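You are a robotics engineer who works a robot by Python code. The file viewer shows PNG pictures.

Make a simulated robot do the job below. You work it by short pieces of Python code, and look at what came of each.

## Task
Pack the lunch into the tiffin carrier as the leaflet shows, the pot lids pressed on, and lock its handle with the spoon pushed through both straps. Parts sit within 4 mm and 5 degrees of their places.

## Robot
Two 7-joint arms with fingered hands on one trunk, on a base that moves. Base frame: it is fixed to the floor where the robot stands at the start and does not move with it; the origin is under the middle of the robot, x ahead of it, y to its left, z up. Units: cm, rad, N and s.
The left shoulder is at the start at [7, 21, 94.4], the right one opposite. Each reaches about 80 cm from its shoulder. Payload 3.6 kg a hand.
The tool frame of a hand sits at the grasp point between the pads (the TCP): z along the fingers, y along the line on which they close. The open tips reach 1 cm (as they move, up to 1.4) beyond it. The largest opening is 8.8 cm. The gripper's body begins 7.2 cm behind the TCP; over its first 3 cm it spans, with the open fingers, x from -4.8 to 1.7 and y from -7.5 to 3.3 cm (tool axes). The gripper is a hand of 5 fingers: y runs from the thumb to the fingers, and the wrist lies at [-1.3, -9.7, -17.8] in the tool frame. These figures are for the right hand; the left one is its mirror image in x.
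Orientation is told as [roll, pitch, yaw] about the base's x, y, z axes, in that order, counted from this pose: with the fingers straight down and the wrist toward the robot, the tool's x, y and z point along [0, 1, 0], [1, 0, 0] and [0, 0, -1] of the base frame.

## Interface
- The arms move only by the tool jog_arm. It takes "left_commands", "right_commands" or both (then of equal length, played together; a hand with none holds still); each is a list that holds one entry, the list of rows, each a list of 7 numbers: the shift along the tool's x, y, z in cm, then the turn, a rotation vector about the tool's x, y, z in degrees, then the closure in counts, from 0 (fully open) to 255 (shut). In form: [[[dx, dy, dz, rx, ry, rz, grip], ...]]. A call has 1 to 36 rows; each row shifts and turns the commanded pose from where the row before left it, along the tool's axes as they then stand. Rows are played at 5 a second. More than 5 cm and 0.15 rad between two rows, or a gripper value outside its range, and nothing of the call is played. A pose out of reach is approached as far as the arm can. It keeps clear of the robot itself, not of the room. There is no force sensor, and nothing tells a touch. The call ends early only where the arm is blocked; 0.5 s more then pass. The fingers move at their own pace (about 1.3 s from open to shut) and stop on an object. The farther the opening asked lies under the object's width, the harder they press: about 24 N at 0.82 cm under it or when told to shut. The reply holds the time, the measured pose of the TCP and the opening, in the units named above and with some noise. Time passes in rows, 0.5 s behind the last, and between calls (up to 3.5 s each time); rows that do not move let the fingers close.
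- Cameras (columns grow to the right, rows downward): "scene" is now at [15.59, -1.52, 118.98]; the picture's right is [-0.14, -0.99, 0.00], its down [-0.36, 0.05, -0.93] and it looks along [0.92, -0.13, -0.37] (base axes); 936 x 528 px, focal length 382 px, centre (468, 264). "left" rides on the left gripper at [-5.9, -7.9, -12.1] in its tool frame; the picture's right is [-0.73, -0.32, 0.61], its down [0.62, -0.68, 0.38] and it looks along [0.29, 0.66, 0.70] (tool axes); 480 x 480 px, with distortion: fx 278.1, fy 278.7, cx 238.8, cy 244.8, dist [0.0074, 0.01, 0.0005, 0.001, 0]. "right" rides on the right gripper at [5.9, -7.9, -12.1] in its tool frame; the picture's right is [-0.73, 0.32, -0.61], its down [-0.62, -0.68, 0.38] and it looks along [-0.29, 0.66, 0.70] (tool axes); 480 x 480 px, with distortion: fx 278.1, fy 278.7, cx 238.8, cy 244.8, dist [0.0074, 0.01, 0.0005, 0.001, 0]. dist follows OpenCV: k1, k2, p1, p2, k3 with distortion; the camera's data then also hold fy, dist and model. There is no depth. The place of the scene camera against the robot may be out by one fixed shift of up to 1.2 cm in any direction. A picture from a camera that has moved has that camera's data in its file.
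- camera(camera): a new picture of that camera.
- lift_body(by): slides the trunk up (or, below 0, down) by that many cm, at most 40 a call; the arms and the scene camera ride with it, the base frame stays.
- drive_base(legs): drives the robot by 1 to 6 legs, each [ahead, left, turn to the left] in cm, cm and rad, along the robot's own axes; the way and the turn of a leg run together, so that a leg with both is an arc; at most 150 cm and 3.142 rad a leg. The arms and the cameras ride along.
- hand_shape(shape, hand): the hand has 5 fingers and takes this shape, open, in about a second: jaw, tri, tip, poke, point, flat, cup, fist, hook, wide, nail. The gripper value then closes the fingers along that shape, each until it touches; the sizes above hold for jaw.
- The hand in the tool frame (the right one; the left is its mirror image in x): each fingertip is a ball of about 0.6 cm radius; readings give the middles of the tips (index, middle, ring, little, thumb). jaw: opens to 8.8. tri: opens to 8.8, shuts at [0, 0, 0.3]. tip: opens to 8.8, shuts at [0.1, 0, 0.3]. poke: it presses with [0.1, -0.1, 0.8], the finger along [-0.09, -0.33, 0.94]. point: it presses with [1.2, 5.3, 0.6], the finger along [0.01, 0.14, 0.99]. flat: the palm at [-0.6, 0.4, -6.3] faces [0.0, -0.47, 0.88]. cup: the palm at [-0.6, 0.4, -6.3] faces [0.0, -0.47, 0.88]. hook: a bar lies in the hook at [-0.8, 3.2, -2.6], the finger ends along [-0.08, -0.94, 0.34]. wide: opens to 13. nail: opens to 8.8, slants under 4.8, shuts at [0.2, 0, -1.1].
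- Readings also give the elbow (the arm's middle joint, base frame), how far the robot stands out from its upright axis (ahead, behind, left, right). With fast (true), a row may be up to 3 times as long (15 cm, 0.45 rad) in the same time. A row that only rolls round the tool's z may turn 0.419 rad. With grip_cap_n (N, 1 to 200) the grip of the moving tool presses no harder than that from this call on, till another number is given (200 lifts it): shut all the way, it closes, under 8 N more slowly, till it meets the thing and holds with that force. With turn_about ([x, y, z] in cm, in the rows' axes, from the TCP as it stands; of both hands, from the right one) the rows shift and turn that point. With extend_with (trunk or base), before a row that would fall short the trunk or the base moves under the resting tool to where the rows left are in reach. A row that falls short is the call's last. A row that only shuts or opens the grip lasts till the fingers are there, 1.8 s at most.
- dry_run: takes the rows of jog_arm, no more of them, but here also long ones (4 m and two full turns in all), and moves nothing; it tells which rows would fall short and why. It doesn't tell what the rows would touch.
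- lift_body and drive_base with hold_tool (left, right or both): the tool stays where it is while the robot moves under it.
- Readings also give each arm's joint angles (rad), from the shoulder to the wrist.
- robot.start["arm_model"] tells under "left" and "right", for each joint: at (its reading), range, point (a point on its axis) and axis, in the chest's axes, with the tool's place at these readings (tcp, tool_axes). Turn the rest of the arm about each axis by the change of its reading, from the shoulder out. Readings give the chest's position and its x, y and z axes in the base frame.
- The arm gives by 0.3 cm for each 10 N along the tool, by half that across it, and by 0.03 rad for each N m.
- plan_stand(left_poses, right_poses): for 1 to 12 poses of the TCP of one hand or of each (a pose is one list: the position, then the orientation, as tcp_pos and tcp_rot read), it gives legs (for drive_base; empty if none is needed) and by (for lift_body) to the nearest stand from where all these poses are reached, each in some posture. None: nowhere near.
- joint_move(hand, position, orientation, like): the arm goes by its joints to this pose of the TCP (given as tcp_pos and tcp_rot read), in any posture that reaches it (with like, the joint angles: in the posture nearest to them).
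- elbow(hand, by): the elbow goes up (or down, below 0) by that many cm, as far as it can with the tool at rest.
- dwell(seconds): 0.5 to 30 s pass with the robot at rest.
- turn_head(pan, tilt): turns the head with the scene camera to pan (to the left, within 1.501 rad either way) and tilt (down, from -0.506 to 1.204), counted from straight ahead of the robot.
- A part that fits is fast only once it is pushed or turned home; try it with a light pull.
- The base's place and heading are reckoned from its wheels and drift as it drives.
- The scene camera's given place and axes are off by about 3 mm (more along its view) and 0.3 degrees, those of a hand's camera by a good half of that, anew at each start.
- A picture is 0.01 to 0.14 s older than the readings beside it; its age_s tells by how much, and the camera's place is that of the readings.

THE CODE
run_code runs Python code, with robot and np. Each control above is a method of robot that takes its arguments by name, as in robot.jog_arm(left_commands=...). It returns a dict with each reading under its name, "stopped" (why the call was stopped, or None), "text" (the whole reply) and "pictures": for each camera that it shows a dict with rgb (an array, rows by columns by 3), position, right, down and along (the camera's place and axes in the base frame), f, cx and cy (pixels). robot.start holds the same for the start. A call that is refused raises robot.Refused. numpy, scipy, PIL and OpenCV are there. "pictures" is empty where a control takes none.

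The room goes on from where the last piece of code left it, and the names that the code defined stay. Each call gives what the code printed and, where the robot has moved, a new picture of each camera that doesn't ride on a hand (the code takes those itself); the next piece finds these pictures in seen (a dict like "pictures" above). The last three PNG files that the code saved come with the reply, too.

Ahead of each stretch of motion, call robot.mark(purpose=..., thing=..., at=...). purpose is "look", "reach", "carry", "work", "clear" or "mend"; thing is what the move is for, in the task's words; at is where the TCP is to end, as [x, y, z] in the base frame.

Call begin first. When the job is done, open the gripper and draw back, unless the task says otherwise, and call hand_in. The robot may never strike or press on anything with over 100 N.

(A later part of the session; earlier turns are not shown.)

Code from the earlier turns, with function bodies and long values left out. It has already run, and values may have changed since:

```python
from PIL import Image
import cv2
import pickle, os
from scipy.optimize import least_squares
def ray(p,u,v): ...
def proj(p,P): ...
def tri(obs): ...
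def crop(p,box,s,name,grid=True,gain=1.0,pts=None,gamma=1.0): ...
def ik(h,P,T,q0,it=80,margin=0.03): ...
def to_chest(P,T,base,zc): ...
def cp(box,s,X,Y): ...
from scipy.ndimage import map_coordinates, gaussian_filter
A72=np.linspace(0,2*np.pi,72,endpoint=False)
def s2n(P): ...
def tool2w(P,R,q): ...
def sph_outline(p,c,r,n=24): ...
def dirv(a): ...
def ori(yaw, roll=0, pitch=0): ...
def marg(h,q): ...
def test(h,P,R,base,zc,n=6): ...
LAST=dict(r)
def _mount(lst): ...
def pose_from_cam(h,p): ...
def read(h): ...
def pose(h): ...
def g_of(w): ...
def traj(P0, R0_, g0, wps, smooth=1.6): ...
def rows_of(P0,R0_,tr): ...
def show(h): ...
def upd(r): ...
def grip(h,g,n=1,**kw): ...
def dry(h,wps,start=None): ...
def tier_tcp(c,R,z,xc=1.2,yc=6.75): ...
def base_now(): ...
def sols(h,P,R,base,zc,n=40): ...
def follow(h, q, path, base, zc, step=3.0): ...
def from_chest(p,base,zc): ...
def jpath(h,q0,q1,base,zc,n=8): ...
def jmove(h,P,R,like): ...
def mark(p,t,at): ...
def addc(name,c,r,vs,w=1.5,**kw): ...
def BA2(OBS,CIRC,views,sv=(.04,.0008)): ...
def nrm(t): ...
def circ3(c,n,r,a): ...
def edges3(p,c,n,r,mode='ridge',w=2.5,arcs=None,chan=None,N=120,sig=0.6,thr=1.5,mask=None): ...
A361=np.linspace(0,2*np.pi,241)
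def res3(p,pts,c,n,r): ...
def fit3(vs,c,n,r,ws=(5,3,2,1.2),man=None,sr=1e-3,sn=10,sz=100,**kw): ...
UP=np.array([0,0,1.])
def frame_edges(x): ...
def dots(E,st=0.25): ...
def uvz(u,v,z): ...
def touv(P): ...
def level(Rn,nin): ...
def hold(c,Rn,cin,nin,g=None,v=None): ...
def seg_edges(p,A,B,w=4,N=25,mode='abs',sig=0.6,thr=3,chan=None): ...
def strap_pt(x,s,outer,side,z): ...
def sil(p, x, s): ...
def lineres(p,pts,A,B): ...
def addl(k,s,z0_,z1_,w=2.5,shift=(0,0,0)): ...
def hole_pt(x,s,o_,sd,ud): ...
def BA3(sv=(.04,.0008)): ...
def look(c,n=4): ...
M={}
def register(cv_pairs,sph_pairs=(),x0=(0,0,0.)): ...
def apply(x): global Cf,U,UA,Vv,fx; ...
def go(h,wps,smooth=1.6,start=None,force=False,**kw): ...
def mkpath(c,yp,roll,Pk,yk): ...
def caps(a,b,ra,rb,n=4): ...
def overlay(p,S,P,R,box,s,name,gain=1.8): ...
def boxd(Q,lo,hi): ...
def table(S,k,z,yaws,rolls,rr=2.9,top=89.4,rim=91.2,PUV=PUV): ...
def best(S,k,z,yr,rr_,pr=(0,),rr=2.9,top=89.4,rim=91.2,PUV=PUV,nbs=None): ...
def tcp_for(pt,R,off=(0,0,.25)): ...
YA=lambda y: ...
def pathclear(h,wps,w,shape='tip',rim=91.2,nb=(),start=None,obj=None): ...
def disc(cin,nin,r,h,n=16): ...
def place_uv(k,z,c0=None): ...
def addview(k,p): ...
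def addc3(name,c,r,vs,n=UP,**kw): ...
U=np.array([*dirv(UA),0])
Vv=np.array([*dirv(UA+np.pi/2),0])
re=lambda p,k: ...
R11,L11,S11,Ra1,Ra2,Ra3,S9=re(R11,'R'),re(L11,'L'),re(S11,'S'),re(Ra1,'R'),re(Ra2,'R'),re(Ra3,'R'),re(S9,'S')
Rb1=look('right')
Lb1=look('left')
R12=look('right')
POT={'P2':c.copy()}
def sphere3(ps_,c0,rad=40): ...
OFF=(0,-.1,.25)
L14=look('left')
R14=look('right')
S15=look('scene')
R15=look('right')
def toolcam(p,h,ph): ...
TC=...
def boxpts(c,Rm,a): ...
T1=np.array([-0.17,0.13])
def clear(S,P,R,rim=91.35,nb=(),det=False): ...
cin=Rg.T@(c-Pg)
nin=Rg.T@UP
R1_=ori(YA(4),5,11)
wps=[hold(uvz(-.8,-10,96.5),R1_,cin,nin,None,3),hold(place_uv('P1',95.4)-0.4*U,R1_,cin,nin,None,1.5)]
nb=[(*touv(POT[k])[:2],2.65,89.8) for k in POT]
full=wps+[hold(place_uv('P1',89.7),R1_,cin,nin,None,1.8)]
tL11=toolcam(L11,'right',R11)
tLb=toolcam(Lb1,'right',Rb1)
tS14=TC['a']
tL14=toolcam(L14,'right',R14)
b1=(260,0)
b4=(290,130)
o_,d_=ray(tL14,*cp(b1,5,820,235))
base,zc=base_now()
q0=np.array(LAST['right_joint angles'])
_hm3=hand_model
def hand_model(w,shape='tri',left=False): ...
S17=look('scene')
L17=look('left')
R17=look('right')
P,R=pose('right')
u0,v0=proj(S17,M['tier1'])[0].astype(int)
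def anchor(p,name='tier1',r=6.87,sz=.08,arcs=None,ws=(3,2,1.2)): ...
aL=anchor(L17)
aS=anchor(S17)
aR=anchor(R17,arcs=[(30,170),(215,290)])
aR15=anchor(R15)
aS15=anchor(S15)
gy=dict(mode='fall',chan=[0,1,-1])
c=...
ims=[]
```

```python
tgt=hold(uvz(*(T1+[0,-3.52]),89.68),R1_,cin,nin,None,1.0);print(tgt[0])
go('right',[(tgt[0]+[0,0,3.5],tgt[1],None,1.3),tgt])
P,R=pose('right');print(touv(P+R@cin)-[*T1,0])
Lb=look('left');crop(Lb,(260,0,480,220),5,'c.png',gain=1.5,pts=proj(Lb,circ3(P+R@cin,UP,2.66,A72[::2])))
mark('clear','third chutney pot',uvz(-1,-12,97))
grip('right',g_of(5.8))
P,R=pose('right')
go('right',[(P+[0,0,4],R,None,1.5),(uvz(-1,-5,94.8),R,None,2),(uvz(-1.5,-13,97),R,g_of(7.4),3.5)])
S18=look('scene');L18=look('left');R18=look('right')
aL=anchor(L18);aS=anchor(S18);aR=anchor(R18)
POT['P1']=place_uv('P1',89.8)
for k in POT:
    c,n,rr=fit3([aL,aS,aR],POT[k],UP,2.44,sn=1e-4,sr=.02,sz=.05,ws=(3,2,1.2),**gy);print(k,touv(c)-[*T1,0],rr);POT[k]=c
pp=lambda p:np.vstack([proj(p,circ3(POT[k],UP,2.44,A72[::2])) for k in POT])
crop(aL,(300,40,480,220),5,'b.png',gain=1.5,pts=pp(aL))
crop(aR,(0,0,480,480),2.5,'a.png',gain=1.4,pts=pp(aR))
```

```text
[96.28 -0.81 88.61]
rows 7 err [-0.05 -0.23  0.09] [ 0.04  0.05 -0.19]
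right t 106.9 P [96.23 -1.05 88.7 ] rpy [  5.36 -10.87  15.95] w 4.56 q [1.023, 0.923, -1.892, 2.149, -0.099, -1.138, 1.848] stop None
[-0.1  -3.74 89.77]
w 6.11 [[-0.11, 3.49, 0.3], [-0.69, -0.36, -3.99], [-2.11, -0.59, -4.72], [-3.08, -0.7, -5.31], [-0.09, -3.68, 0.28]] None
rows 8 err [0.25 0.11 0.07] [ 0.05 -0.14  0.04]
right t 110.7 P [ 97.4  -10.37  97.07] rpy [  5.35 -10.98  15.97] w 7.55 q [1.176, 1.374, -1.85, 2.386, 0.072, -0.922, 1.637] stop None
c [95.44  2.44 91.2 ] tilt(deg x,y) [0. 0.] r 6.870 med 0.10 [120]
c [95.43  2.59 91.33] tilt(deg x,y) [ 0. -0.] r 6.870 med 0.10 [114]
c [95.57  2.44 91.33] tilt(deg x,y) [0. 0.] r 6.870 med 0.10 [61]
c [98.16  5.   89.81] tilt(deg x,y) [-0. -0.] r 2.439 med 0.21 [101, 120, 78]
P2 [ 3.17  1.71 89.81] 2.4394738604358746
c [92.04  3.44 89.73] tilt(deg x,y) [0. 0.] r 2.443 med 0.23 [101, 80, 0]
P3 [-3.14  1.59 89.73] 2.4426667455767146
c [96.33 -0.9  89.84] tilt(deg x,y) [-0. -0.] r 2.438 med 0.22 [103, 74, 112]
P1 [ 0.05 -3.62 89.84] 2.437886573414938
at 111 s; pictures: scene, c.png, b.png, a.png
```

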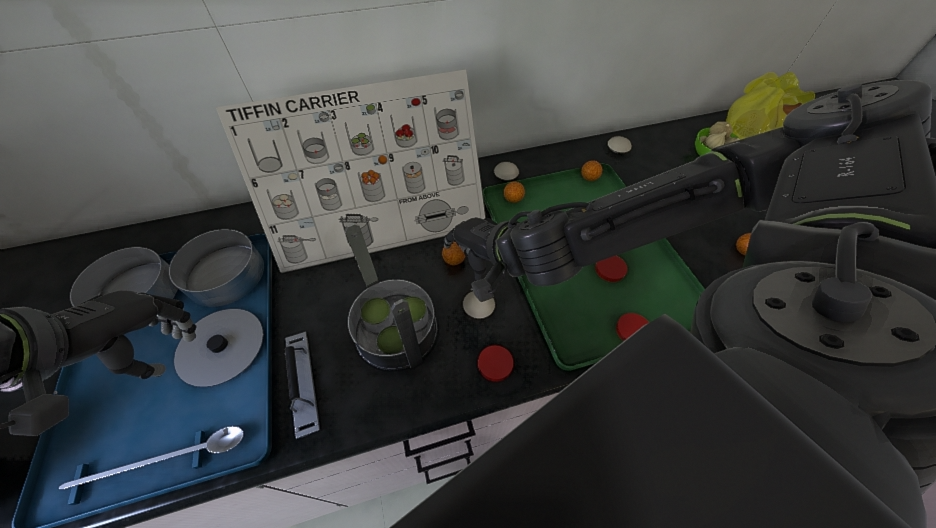

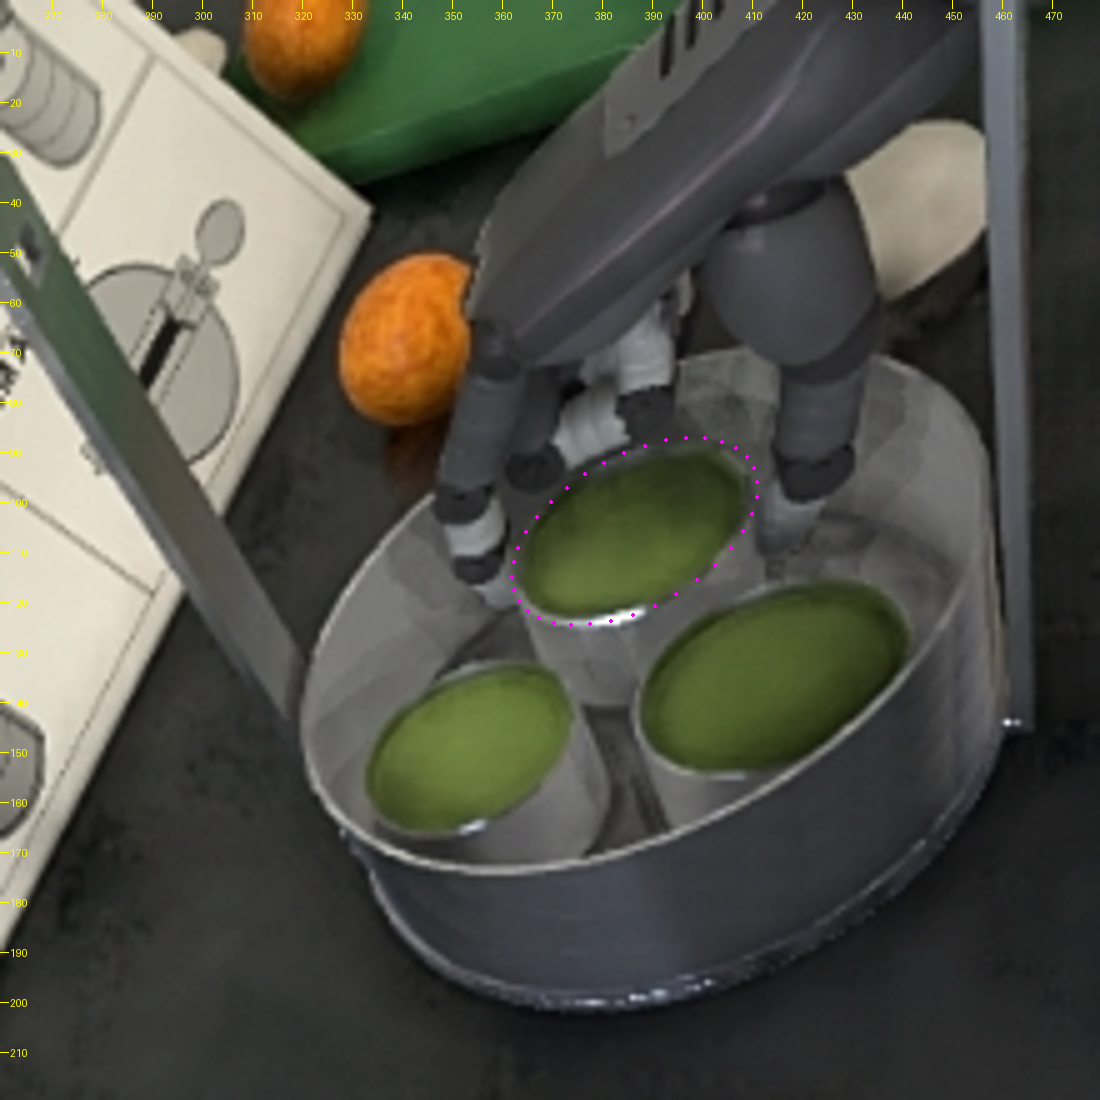

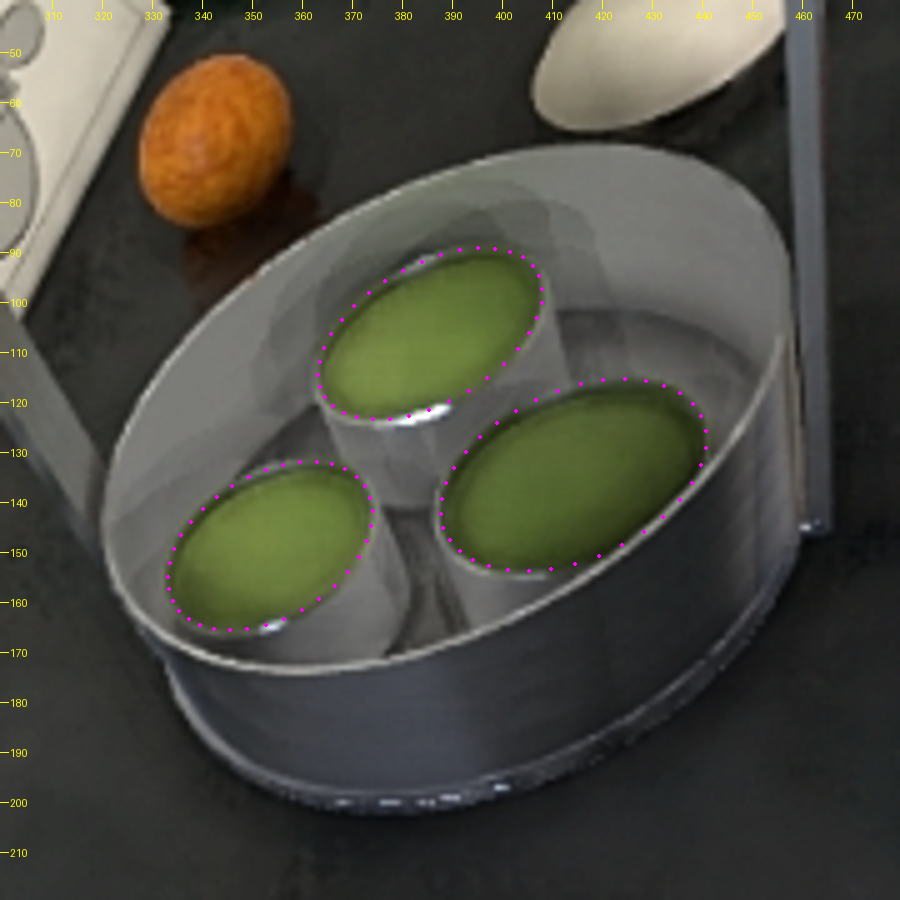

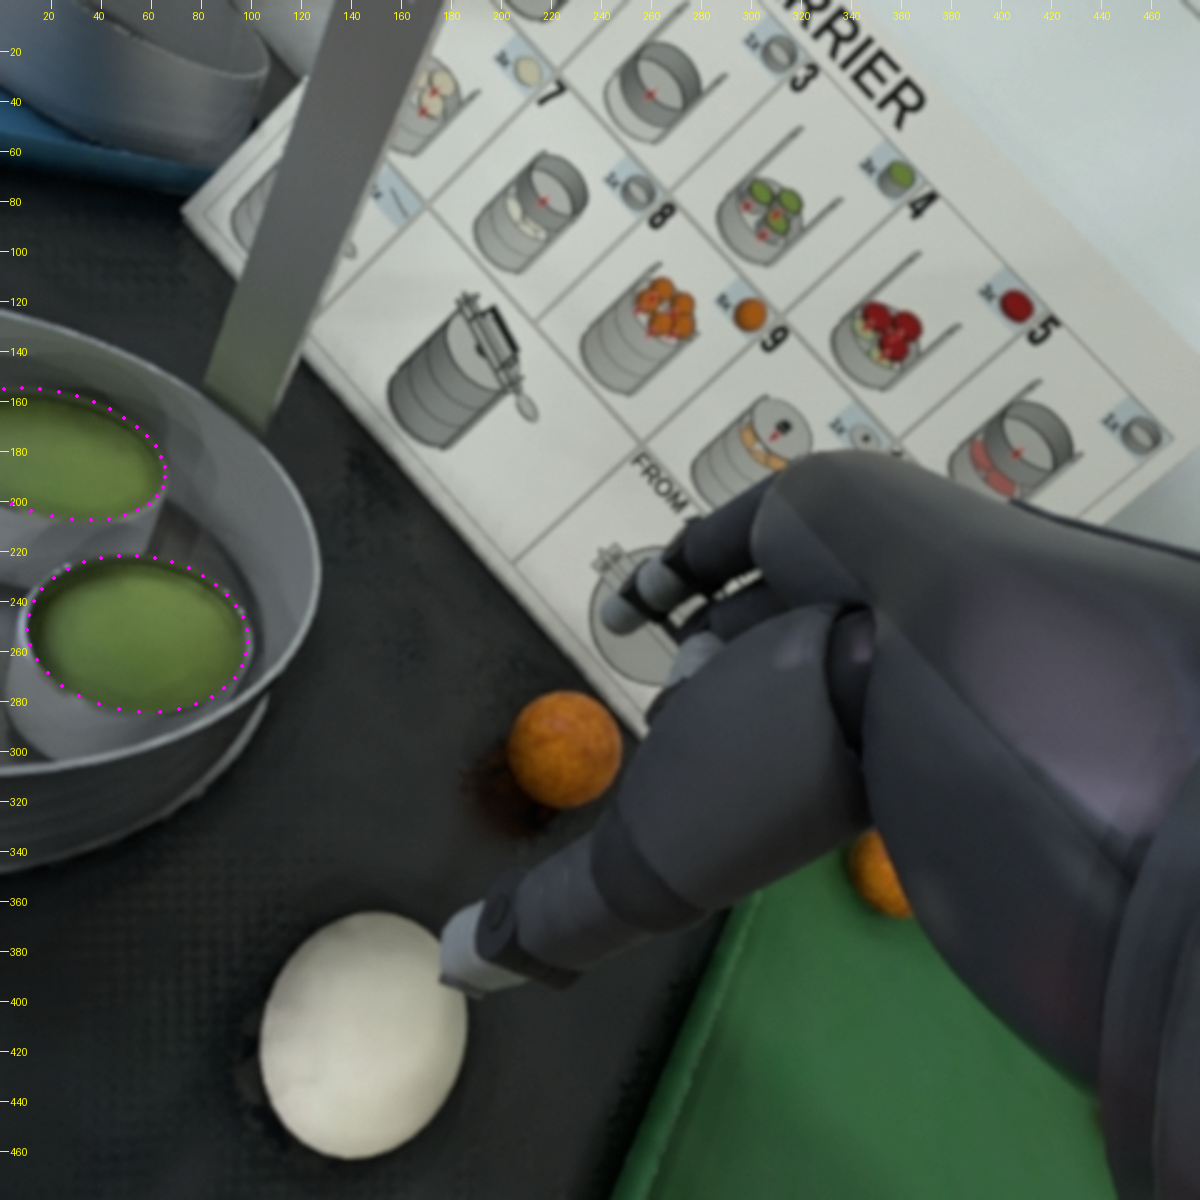

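```python
for k in POT: POT[k][2]=89.8
POT['P3']=uvz(*(T1+[-3.15,1.62]),89.8)
Rp=ori(72,14)
pin=np.array([M['l1'][0],M['l1'][1],86.0]);mark('reach','first pot lid',pin)
wps=[([93,-12.5,96],ori(45,9,5),None,4),(tcp_for(pin+[0,0,4.2],Rp,OFF),Rp,g_of(7.4),3)]
R3_=ori(YA(59),14)
print(dry('right',wps+[(tcp_for(pin,Rp,OFF),Rp),(tcp_for(pin+[0,0,7],Rp,OFF),Rp),(uvz(-1.5,-8,94),R3_),(POT['P3']+[0,0,3.5],R3_),(POT['P3'],R3_)]))
pathclear('right',wps,7.4,rim=91.35)
```

```text
every row is in reach
right fingertips at the last pose, as now bent (base frame): [[93.1, 7.6, 89.3], [93.4, 2.7, 93.4], [94.8, 2.1, 93.7], [95.7, 1.6, 94.0], [90.5, -0.7, 89.4]]
clear [7.9 7.4 6.9 6.5 6.  5.1 4.6 5.  5.9 6.4] {'wall': (4.58, [0.1, 4.3, 0.3]), 'near': (7.59, [0.4, 4.5, -1.0]), 'far': (15.66, [0.3, 4.5, -1.0])}
at 111 s; pictures: scene
```

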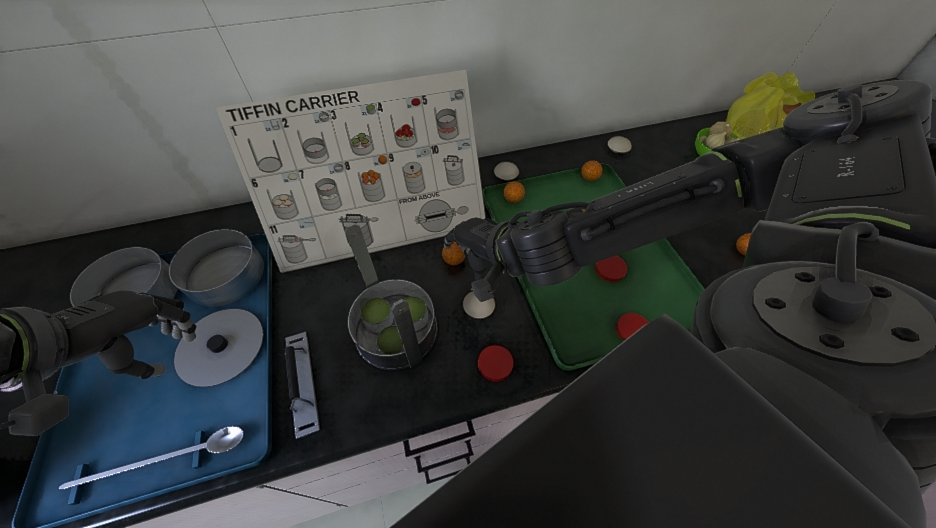

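```python
go('right',wps)
R19=look('right');S19=look('scene')
l1,_,rr=fit3([(R19,dict(arcs=[(-90,200)]))],M['l1'],UP,2.91,sn=1e-4,sr=.02,sz=.1,ws=(6,4,2,1.2),mode='fall',chan=[1,-.5,-.5])
print(M['l1'])
crop(R19,(80,200,300,420),5,'c.png',gain=1.4,pts=np.vstack([proj(R19,circ3(l1,UP,rr,A72[::2])),proj(R19,circ3(l1-[0,0,1],UP,rr,A72[::3]))]))
```

```text
rows 10 err [-0.38 -0.01 -0.2 ] [ 0.01  0.1  -0.29]
right t 113.3 P [ 83.68 -11.5   90.24] rpy [14.1   0.02 71.71] w 7.55 q [1.225, 1.438, -2.082, 2.22, 1.485, -0.347, -0.365] stop None
c [ 83.99 -11.58  86.4 ] tilt(deg x,y) [-0. -0.] r 2.910 med 0.01 [58]
[ 83.97 -11.57  86.4 ]
at 113 s; pictures: scene, c.png
```

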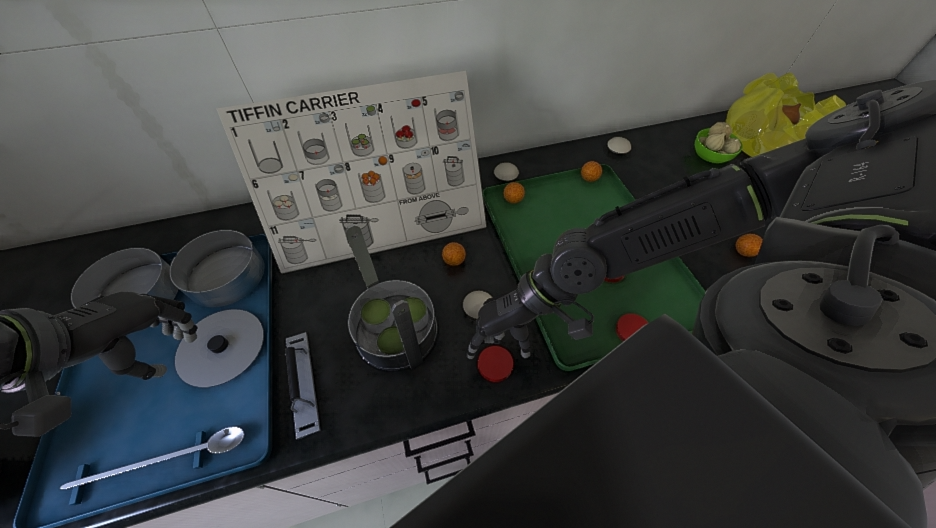

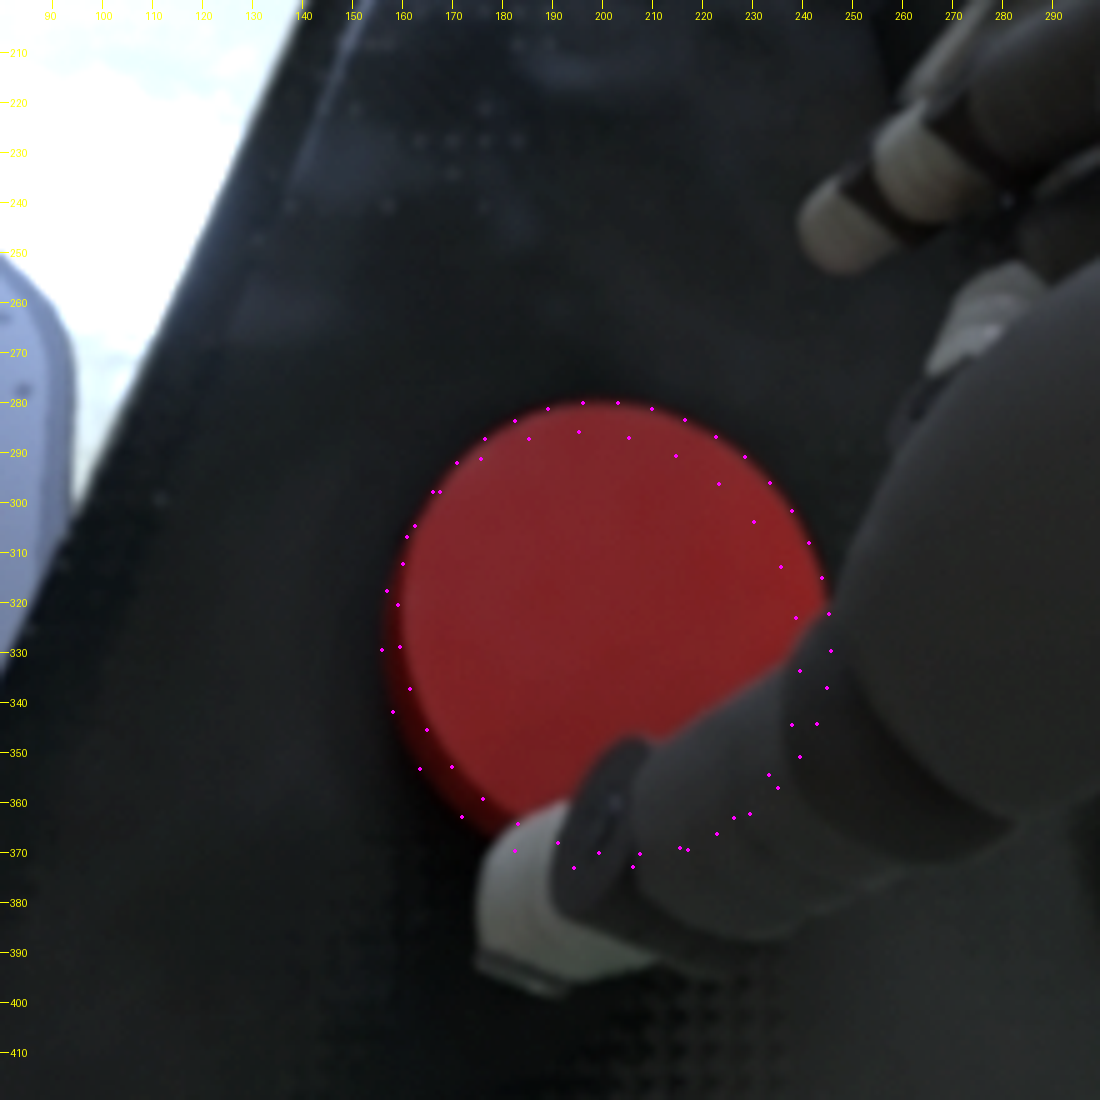

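```python
rm=dict(mode='fall',chan=[1,-.5,-.5])
pin=np.array([83.98,-11.58,85.92])
go('right',[(tcp_for(pin+[0,0,1.8],Rp,OFF),Rp,None,1.5),(tcp_for(pin,Rp,OFF),Rp,None,0.8)])
grip('right',255,grip_cap_n=12)
Pg,Rg=pose('right');Ra2=look('right')
c,n,_=fit3([(Ra2,dict(arcs=[(20,230)]))],l1,UP,2.91,sn=.03,sz=.1,ws=(4,2,1.2),**rm)
cin=Rg.T@(c-Pg);nin=Rg.T@UP;print(cin)
mark('carry','first pot lid onto its pot',POT['P3'])
go('right',[(Pg+[0,0,4],Rg,None,1.8)])
Ra3=look('right');P,R=pose('right');Sa3=look('scene')
c3_,n3,_=fit3([(Ra3,dict(arcs=[(20,230)])),(Sa3,dict(arcs=[(110,260)]))],P+R@cin,UP,2.91,ws=(4,2,1.2),**rm);print(R.T@(c3_-P))
crop(Ra2,(140,190,340,400),4,'a.png',gain=1.4,pts=proj(Ra2,circ3(c,n,2.91,A72[::2])))
crop(Ra3,(140,190,340,400),4,'b.png',gain=1.4,pts=proj(Ra3,circ3(c3_,n3,2.91,A72[::2])))
u0,v0=proj(Sa3,P)[0].astype(int);crop(Sa3,(u0-50,v0-60,u0+60,v0+40),8,'c.png',gain=1.7,pts=proj(Sa3,circ3(c3_,n3,2.91,A72[::2])))
```

```text
rows 6 err [ 0.14 -0.13  0.29] [0.01 0.15 0.27]
right t 114.9 P [ 84.21 -11.63  86.45] rpy [14.14  0.04 72.27] w 7.55 q [1.145, 1.332, -2.094, 2.087, 1.58, -0.253, -0.485] stop None
w 5.12 [[-0.04, 2.88, 0.31], [-0.71, -0.27, -4.72], [-2.18, -0.54, -5.16], [-3.02, -0.63, -5.68], [0.03, -3.53, 0.37]] None
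c [ 84.04 -11.74  86.41] tilt(deg x,y) [-1.   -0.28] r 2.910 med 0.10 [58]
[ 0.13 -0.16  0.06]
rows 4 err [-0.01  0.01 -0.13] [-0.12 -0.03 -0.06]
right t 118.3 P [ 84.2  -11.62  90.3 ] rpy [14.04  0.15 72.2 ] w 5.16 q [1.204, 1.428, -2.051, 2.197, 1.538, -0.36, -0.415] stop None
c [ 84.07 -11.41  89.74] tilt(deg x,y) [-6.01 -1.94] r 2.910 med 0.23 [55, 18]
[0.05 0.17 0.6 ]
at 118 s; pictures: scene, a.png, b.png, c.png
```

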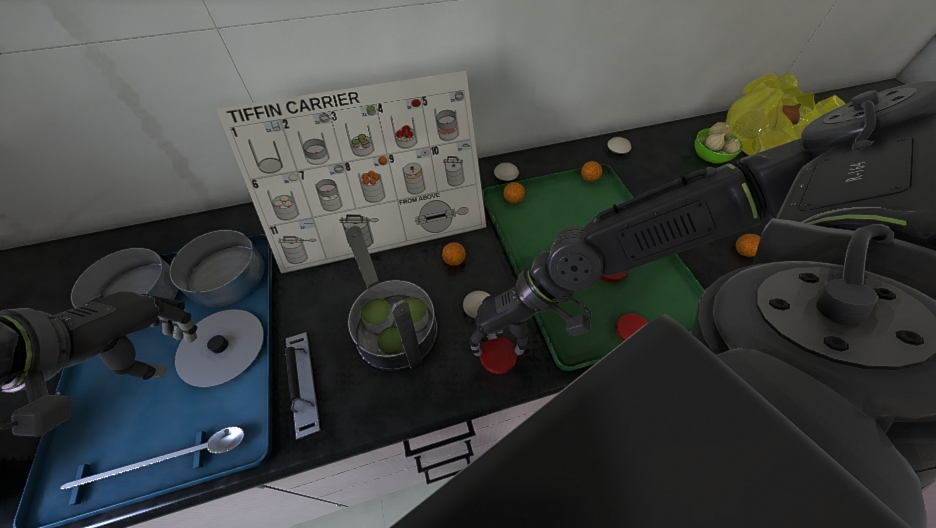

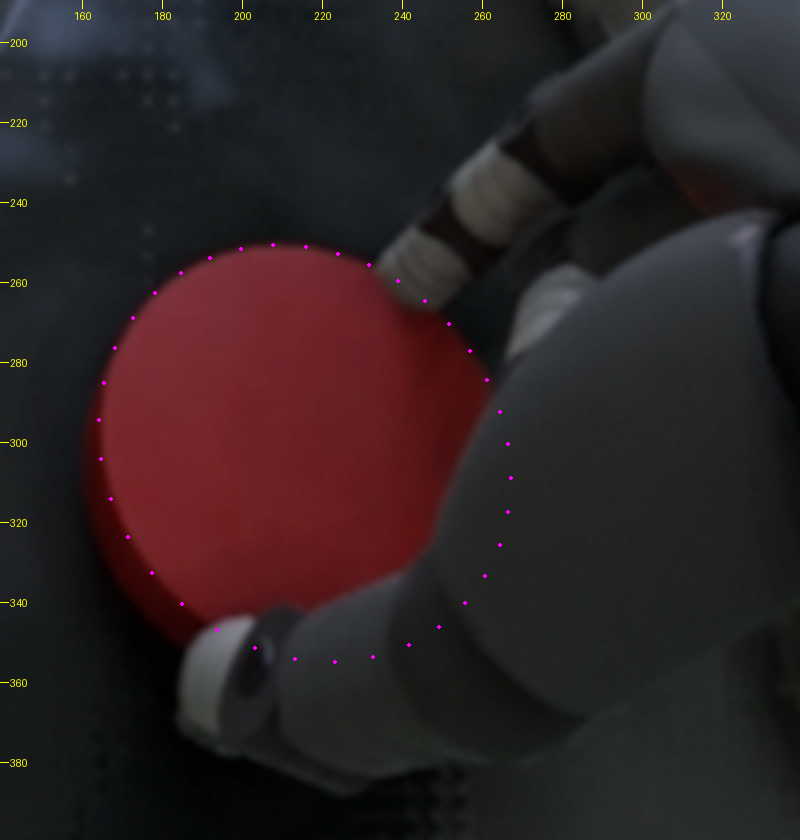

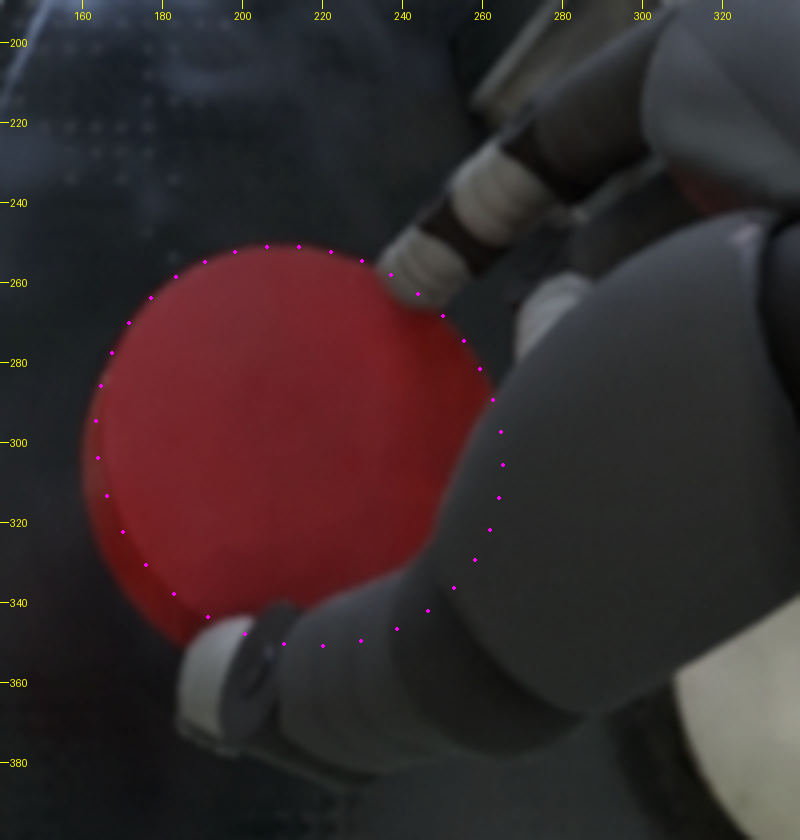

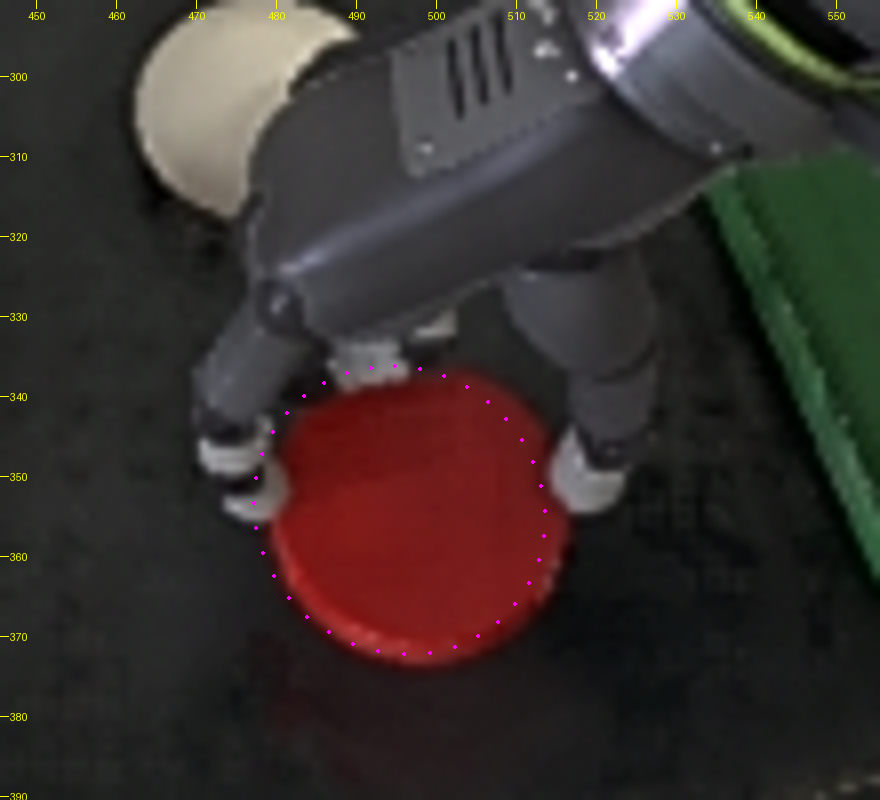

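```python
R3_=ori(YA(59),14)
wps=[hold([90,-11,95],Rp,cin,nin,None,3.5),hold(uvz(-1.3,-6,95),ori(YA(62),14),cin,nin,None,3.5),hold(uvz(-2,0,94),ori(YA(61),14),cin,nin,None,2.5),hold(POT['P3']+[0,0,3.0],R3_,cin,nin,None,1.3)]
pathclear('right',wps,5.3,rim=91.35,obj=disc(cin,nin,2.91,1.0))
go('right',wps)
def lidcheck(k,tag,arcsL=None,arcsS=None,useS=True):
    S_=look('scene');L_=look('left');R_=look('right');P,R=pose('right');c=P+R@cin;n=R@nin
    aL=anchor(L_);aS=anchor(S_);print('kinematic',touv(c)-touv(POT[k]),np.degrees(n[:2]))
    vs=[(aL,dict(arcs=arcsL))]+([(aS,dict(arcs=arcsS))] if useS else [])
    c2,n2,_=fit3(vs,c,n,2.91,sn=.02,sz=.15,ws=(4,2,1.2),mode='fall',chan=[1,-.5,-.5],thr=4);print('seen',touv(c2)-touv(POT[k]))
    pts=lambda p:np.vstack([proj(p,circ3(c2,n2,2.91,A72[::2])),proj(p,circ3(POT[k],UP,2.44,A72[::4]))])
    u0,v0=proj(aL,c2)[0].astype(int);crop(aL,(u0-60,v0-55,u0+60,v0+55),8,'a.png',gain=1.5,pts=pts(aL))
    u0,v0=proj(aS,c2)[0].astype(int);crop(aS,(u0-45,v0-45,u0+45,v0+45),10,'b.png',gain=1.7,pts=pts(aS))
    crop(R_,(100,190,340,420),4,'c.png',gain=1.4,pts=np.vstack([proj(R_,circ3(c,n,2.91,A72[::2])),proj(R_,circ3(POT[k],UP,2.44,A72[::4]))]))
    return c2,n2,(aL,aS,R_)
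c2,n2,V_=lidcheck('P3','',arcsL=[(110,400)],arcsS=[(-10,50),(110,190)])
```

```text
clear [6.6 5.4 4.3 3.  2.6 2.5 2.2 2.4 1.8 0.9 0.5] {'wall': (0.55, [2.7, -0.2, 1.7]), 'near': (1.08, [2.1, -2.2, 0.6]), 'far': (3.77, [-3.4, 1.8, -6.8])}
rows 11 err [-0.06  0.11  0.03] [0.12 0.03 0.37]
right t 121.0 P [92.14  3.68 92.86] rpy [14.17 -0.06 72.53] w 5.23 q [1.379, 0.904, -1.997, 1.988, 1.361, -0.428, 0.159] stop None
c [95.41  2.43 91.24] tilt(deg x,y) [0. 0.] r 6.870 med 0.11 [96]
c [95.45  2.58 91.32] tilt(deg x,y) [ 0. -0.] r 6.870 med 0.11 [87]
kinematic [-0.03  0.11  3.03] [ 0.03 -0.12]
c [91.56  3.44 92.89] tilt(deg x,y) [-11.14  -2.53] r 2.910 med 0.15 [59, 47]
seen [-0.45  0.07  3.09]
at 121 s; pictures: scene, a.png, b.png, c.png
```

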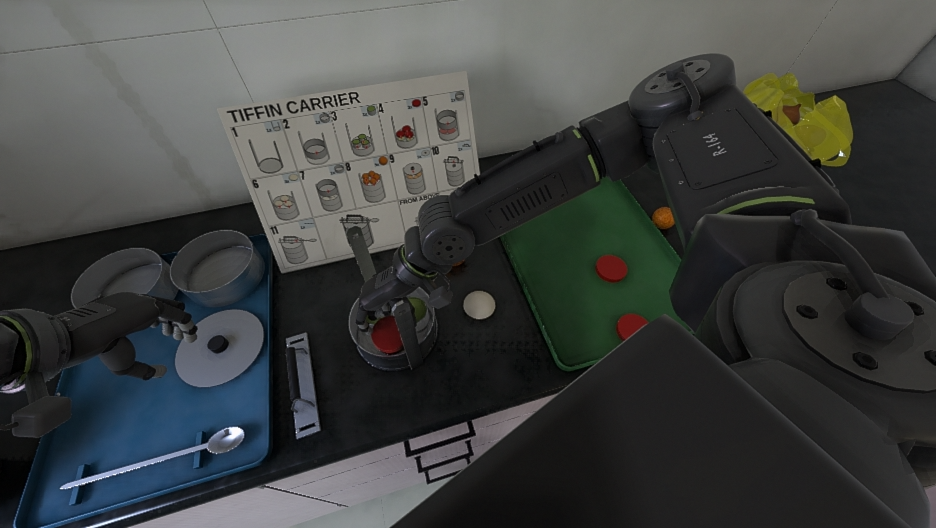

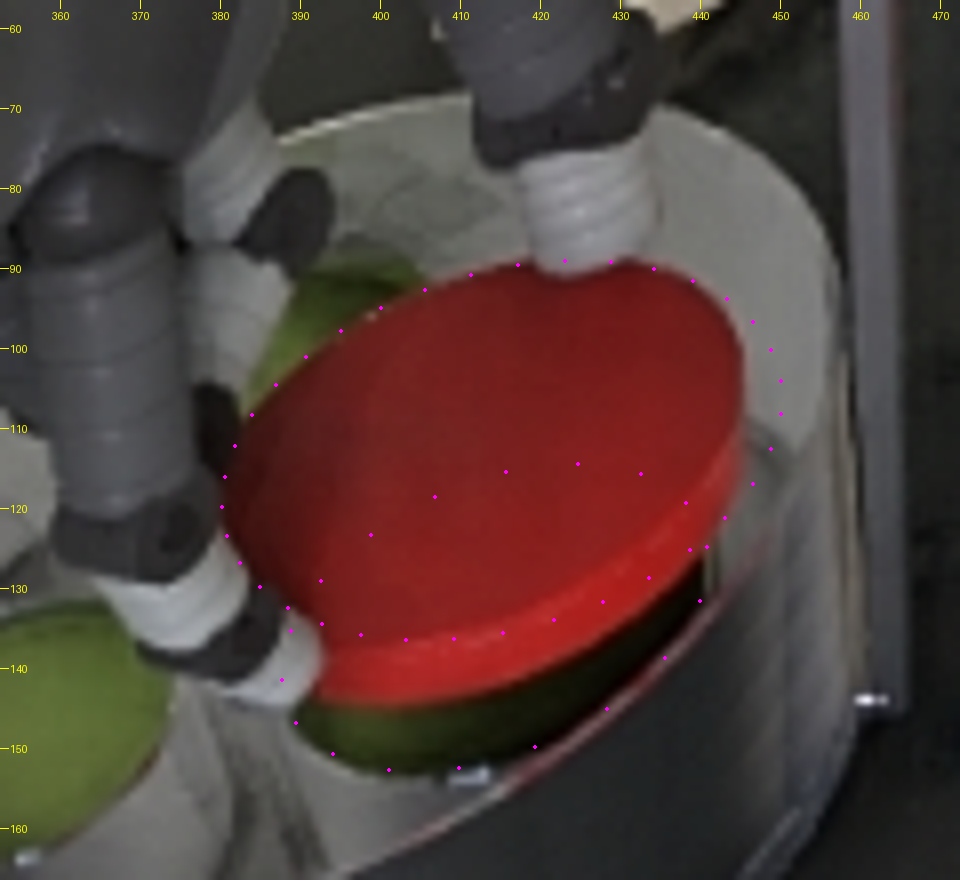

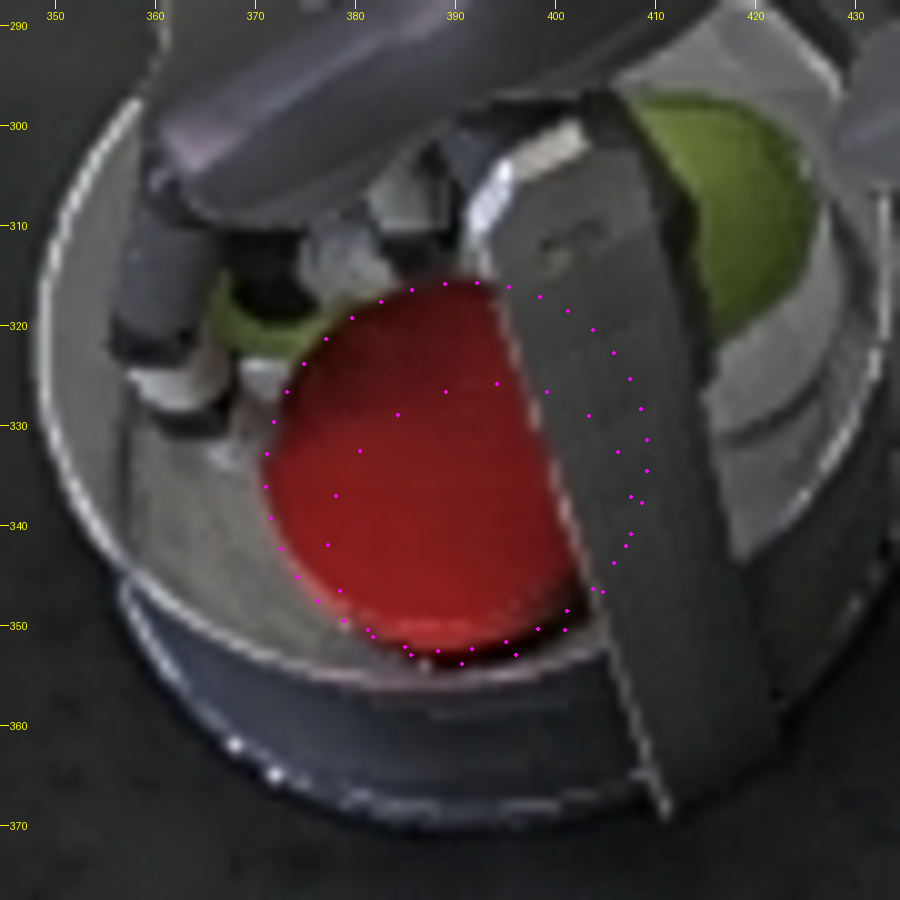

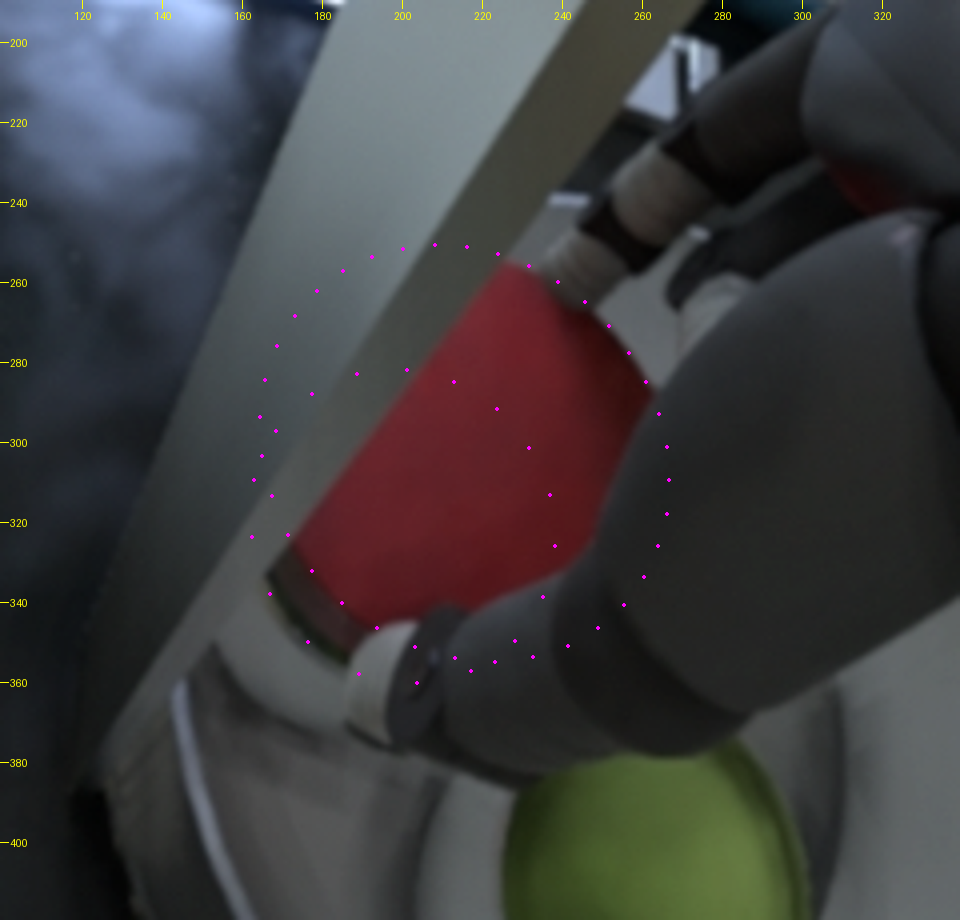

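```python
def hullpts(p,c,n,r,h):
    q=np.vstack([proj(p,circ3(c,n,r,A361[:-1:2])),proj(p,circ3(c-h*n,n,r,A361[:-1:2]))]).astype(np.float32)
    return q[cv2.convexHull(q,returnPoints=False)[:,0]].astype(float)
def hullres(H_,pts):
    e=np.roll(H_,-1,0)-H_;nn=np.c_[e[:,1],-e[:,0]];nn/=np.linalg.norm(nn,axis=1)[:,None]+1e-12
    nn*=np.sign(np.sum(nn*(H_-H_.mean(0)),1))[:,None]
    return ((pts[:,None]-H_[None])*nn[None]).sum(2).max(1)
def rededge(p,c,n,r,h,w=4,chan=(1,-.5,-.5),thr=6,excl=None):
    H_=hullpts(p,c,n,r,h);Hc=np.vstack([H_,H_[:1]]);d=np.r_[0,np.cumsum(np.linalg.norm(np.diff(Hc,axis=0),axis=1))]
    tt=np.linspace(0,d[-1],90,endpoint=False);at=lambda t:np.c_[np.interp(t%d[-1],d,Hc[:,0]),np.interp(t%d[-1],d,Hc[:,1])]
    q=at(tt);t=at(tt+1)-at(tt-1);nn=np.c_[t[:,1],-t[:,0]];nn/=np.linalg.norm(nn,axis=1)[:,None];nn*=np.sign(np.sum(nn*(q-q.mean(0)),1))[:,None]
    a=(p['rgb'].astype(float)/255)**2.2
    g=gaussian_filter(255*a@np.array(chan),.5);s=np.arange(-w-2,w+2.01,.1);out=[];hh,ww=g.shape
    for qi,ni in zip(q,nn):
        if not(5<qi[0]<ww-5 and 5<qi[1]<hh-5):continue
        xy=qi+s[:,None]*ni;v=map_coordinates(g,[xy[:,1],xy[:,0]],order=1,mode='nearest')
        sc_=v[10:-30]-v[30:-10];sc_=np.where(v[40:]<0.35*v[:-40],sc_,0);i=np.argmax(sc_)
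        if sc_[i]>thr/3:
            lo=v[i+40];hi=v[i];seg=v[i:i+41];j=np.argmax(seg<(lo+hi)/2);out.append(qi+s[i+j]*ni)
    return np.array(out).reshape(-1,2)
def fitcyl(ps_,c,n,r=2.91,h=1.0,sn=.02,sz=.15,ws=(4,2,1.5),**kw):
    x=np.r_[c,n[:2]/n[2]];x0=x.copy()
    for w in ws:
        E=[(p,rededge(p,x[:3],nrm(x[3:]),r,h,w,**kw)) for p in ps_]
        def f(x): return np.concatenate([hullres(hullpts(p,x[:3],nrm(x[3:]),r,h),e) for p,e in E if len(e)]+[[(x[2]-x0[2])/sz],(x[3:]-x0[3:])/sn])
        s=least_squares(f,x,loss='cauchy',f_scale=.5,diff_step=1e-4,x_scale=[1,1,1,.1,.1]);x=s.x
    print('cyl',x[:3],np.degrees(x[3:]),'med %.2f'%np.median(abs(s.fun)),[len(e) for p,e in E]);return x[:3],nrm(x[3:])
def lidshow(ps_,c,n,k):
    ims=[]
    for p in ps_:
        q=hullpts(p,c,n,2.91,1);u0,v0=q.mean(0).astype(int);hw=int(max(np.ptp(q,axis=0))*.8)
        crop(p,(u0-hw,v0-hw,u0+hw,v0+hw),620/(2*hw)+1e-6,'t.png',gain=1.6,pts=np.vstack([proj(p,circ3(c,n,2.91,A72[::2])),q[::3]]+([proj(p,circ3(POT[k],UP,2.44,A72[::6]))] if k else [])));ims.append(np.array(Image.open('t.png'))[:620,:620])
    os.remove('t.png');Image.fromarray(np.hstack(ims)).save('a.png')
P,R=pose('right');aL,aS,R_=V_
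for ps_ in ([aL],[aS],[aL,aS]):
    c2,n2=fitcyl(ps_,P+R@cin,R@nin);print(touv(c2)-touv(POT['P3']))
lidshow(V_,c2,n2,'P3')
```

```text
cyl [91.93  3.37 92.81] [-0.09  2.  ] med 0.20 [76]
[-0.11 -0.07  3.01]
cyl [92.    3.58 92.82] [ 0.03 -0.14] med 0.23 [52]
[-0.    0.11  3.02]
cyl [91.87  3.56 93.02] [-0.17  1.04] med 0.25 [76, 53]
[-0.13  0.12  3.22]
at 121 s; pictures: a.png
```

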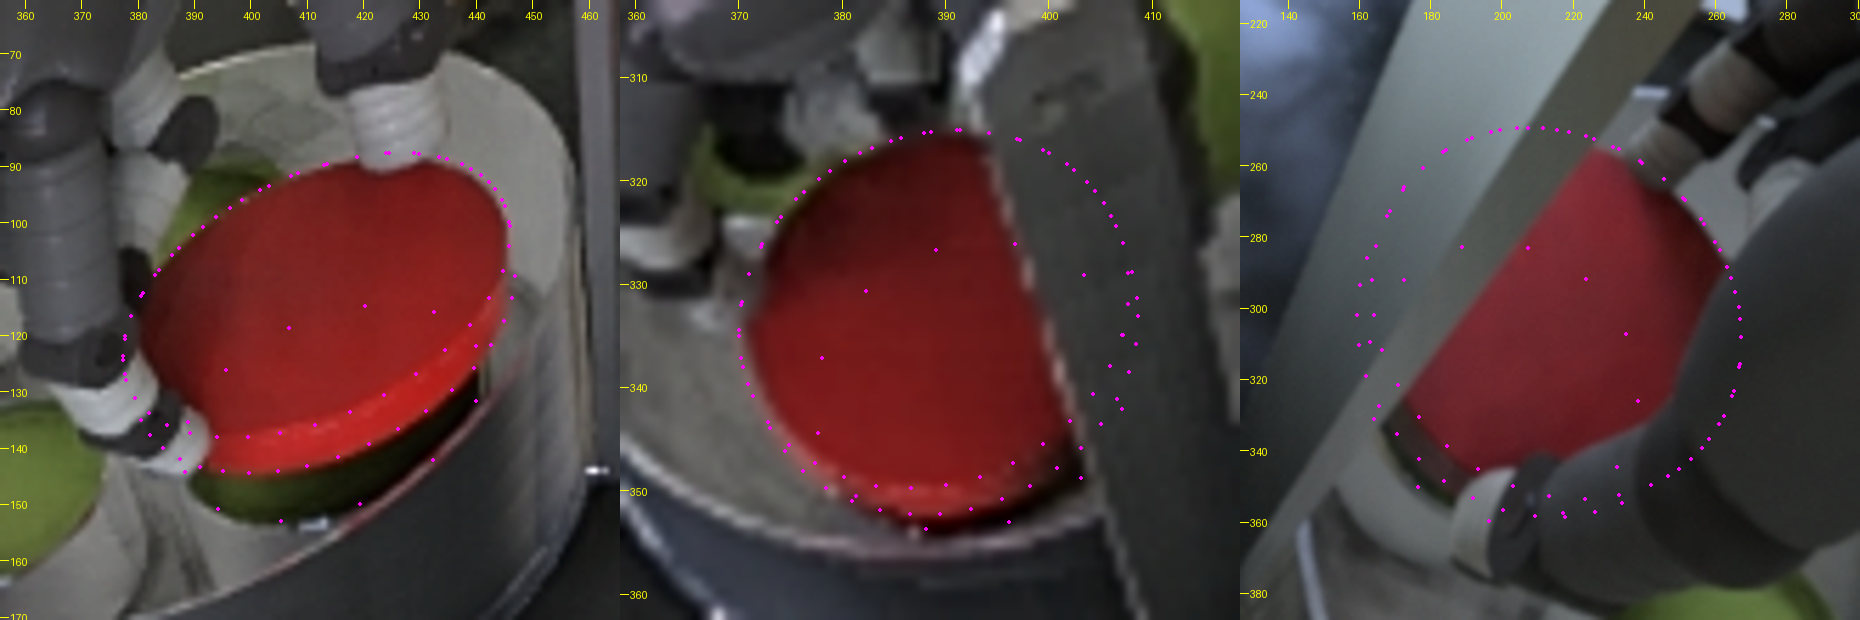

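```python
def shift(h,d,v=0.6,**kw):
    P,R=pose(h);return go(h,[(P+np.array(d),R,None,v)],**kw)
def lidcheck(k):
    S_=look('scene');L_=look('left');R_=look('right');P,R=pose('right');c=P+R@cin;n=R@nin
    aL=anchor(L_);aS=anchor(S_);print('kinematic',touv(c)-touv(POT[k]),np.degrees(n[:2]))
    c2,n2=fitcyl([aL,aS],c,n,sz=.1);print('seen',touv(c2)-touv(POT[k]))
    lidshow((aL,aS,R_),c2,n2,k);return c2,n2,(aL,aS,R_)
shift('right',0.08*U-0.09*Vv+[0,0,-1.75],0.7)
c2,n2,V_=lidcheck('P3')
```

```text
rows 5 err [ 0.16 -0.06 -0.02] [-0.18 -0.4  -0.48]
right t 122.4 P [92.4   3.55 91.08] rpy [13.74 -0.02 72.05] w 5.23 q [1.337, 0.888, -2.0, 1.95, 1.319, -0.4, 0.169] stop None
c [95.41  2.43 91.23] tilt(deg x,y) [0. 0.] r 6.870 med 0.11 [89]
c [95.44  2.58 91.32] tilt(deg x,y) [0. 0.] r 6.870 med 0.10 [81]
kinematic [ 0.19 -0.07  1.25] [-0.37  0.06]
cyl [92.2   3.37 91.61] [ 5.31 -8.99] med 0.29 [67, 45]
seen [ 0.15 -0.14  1.81]
at 122 s; pictures: scene, a.png
```

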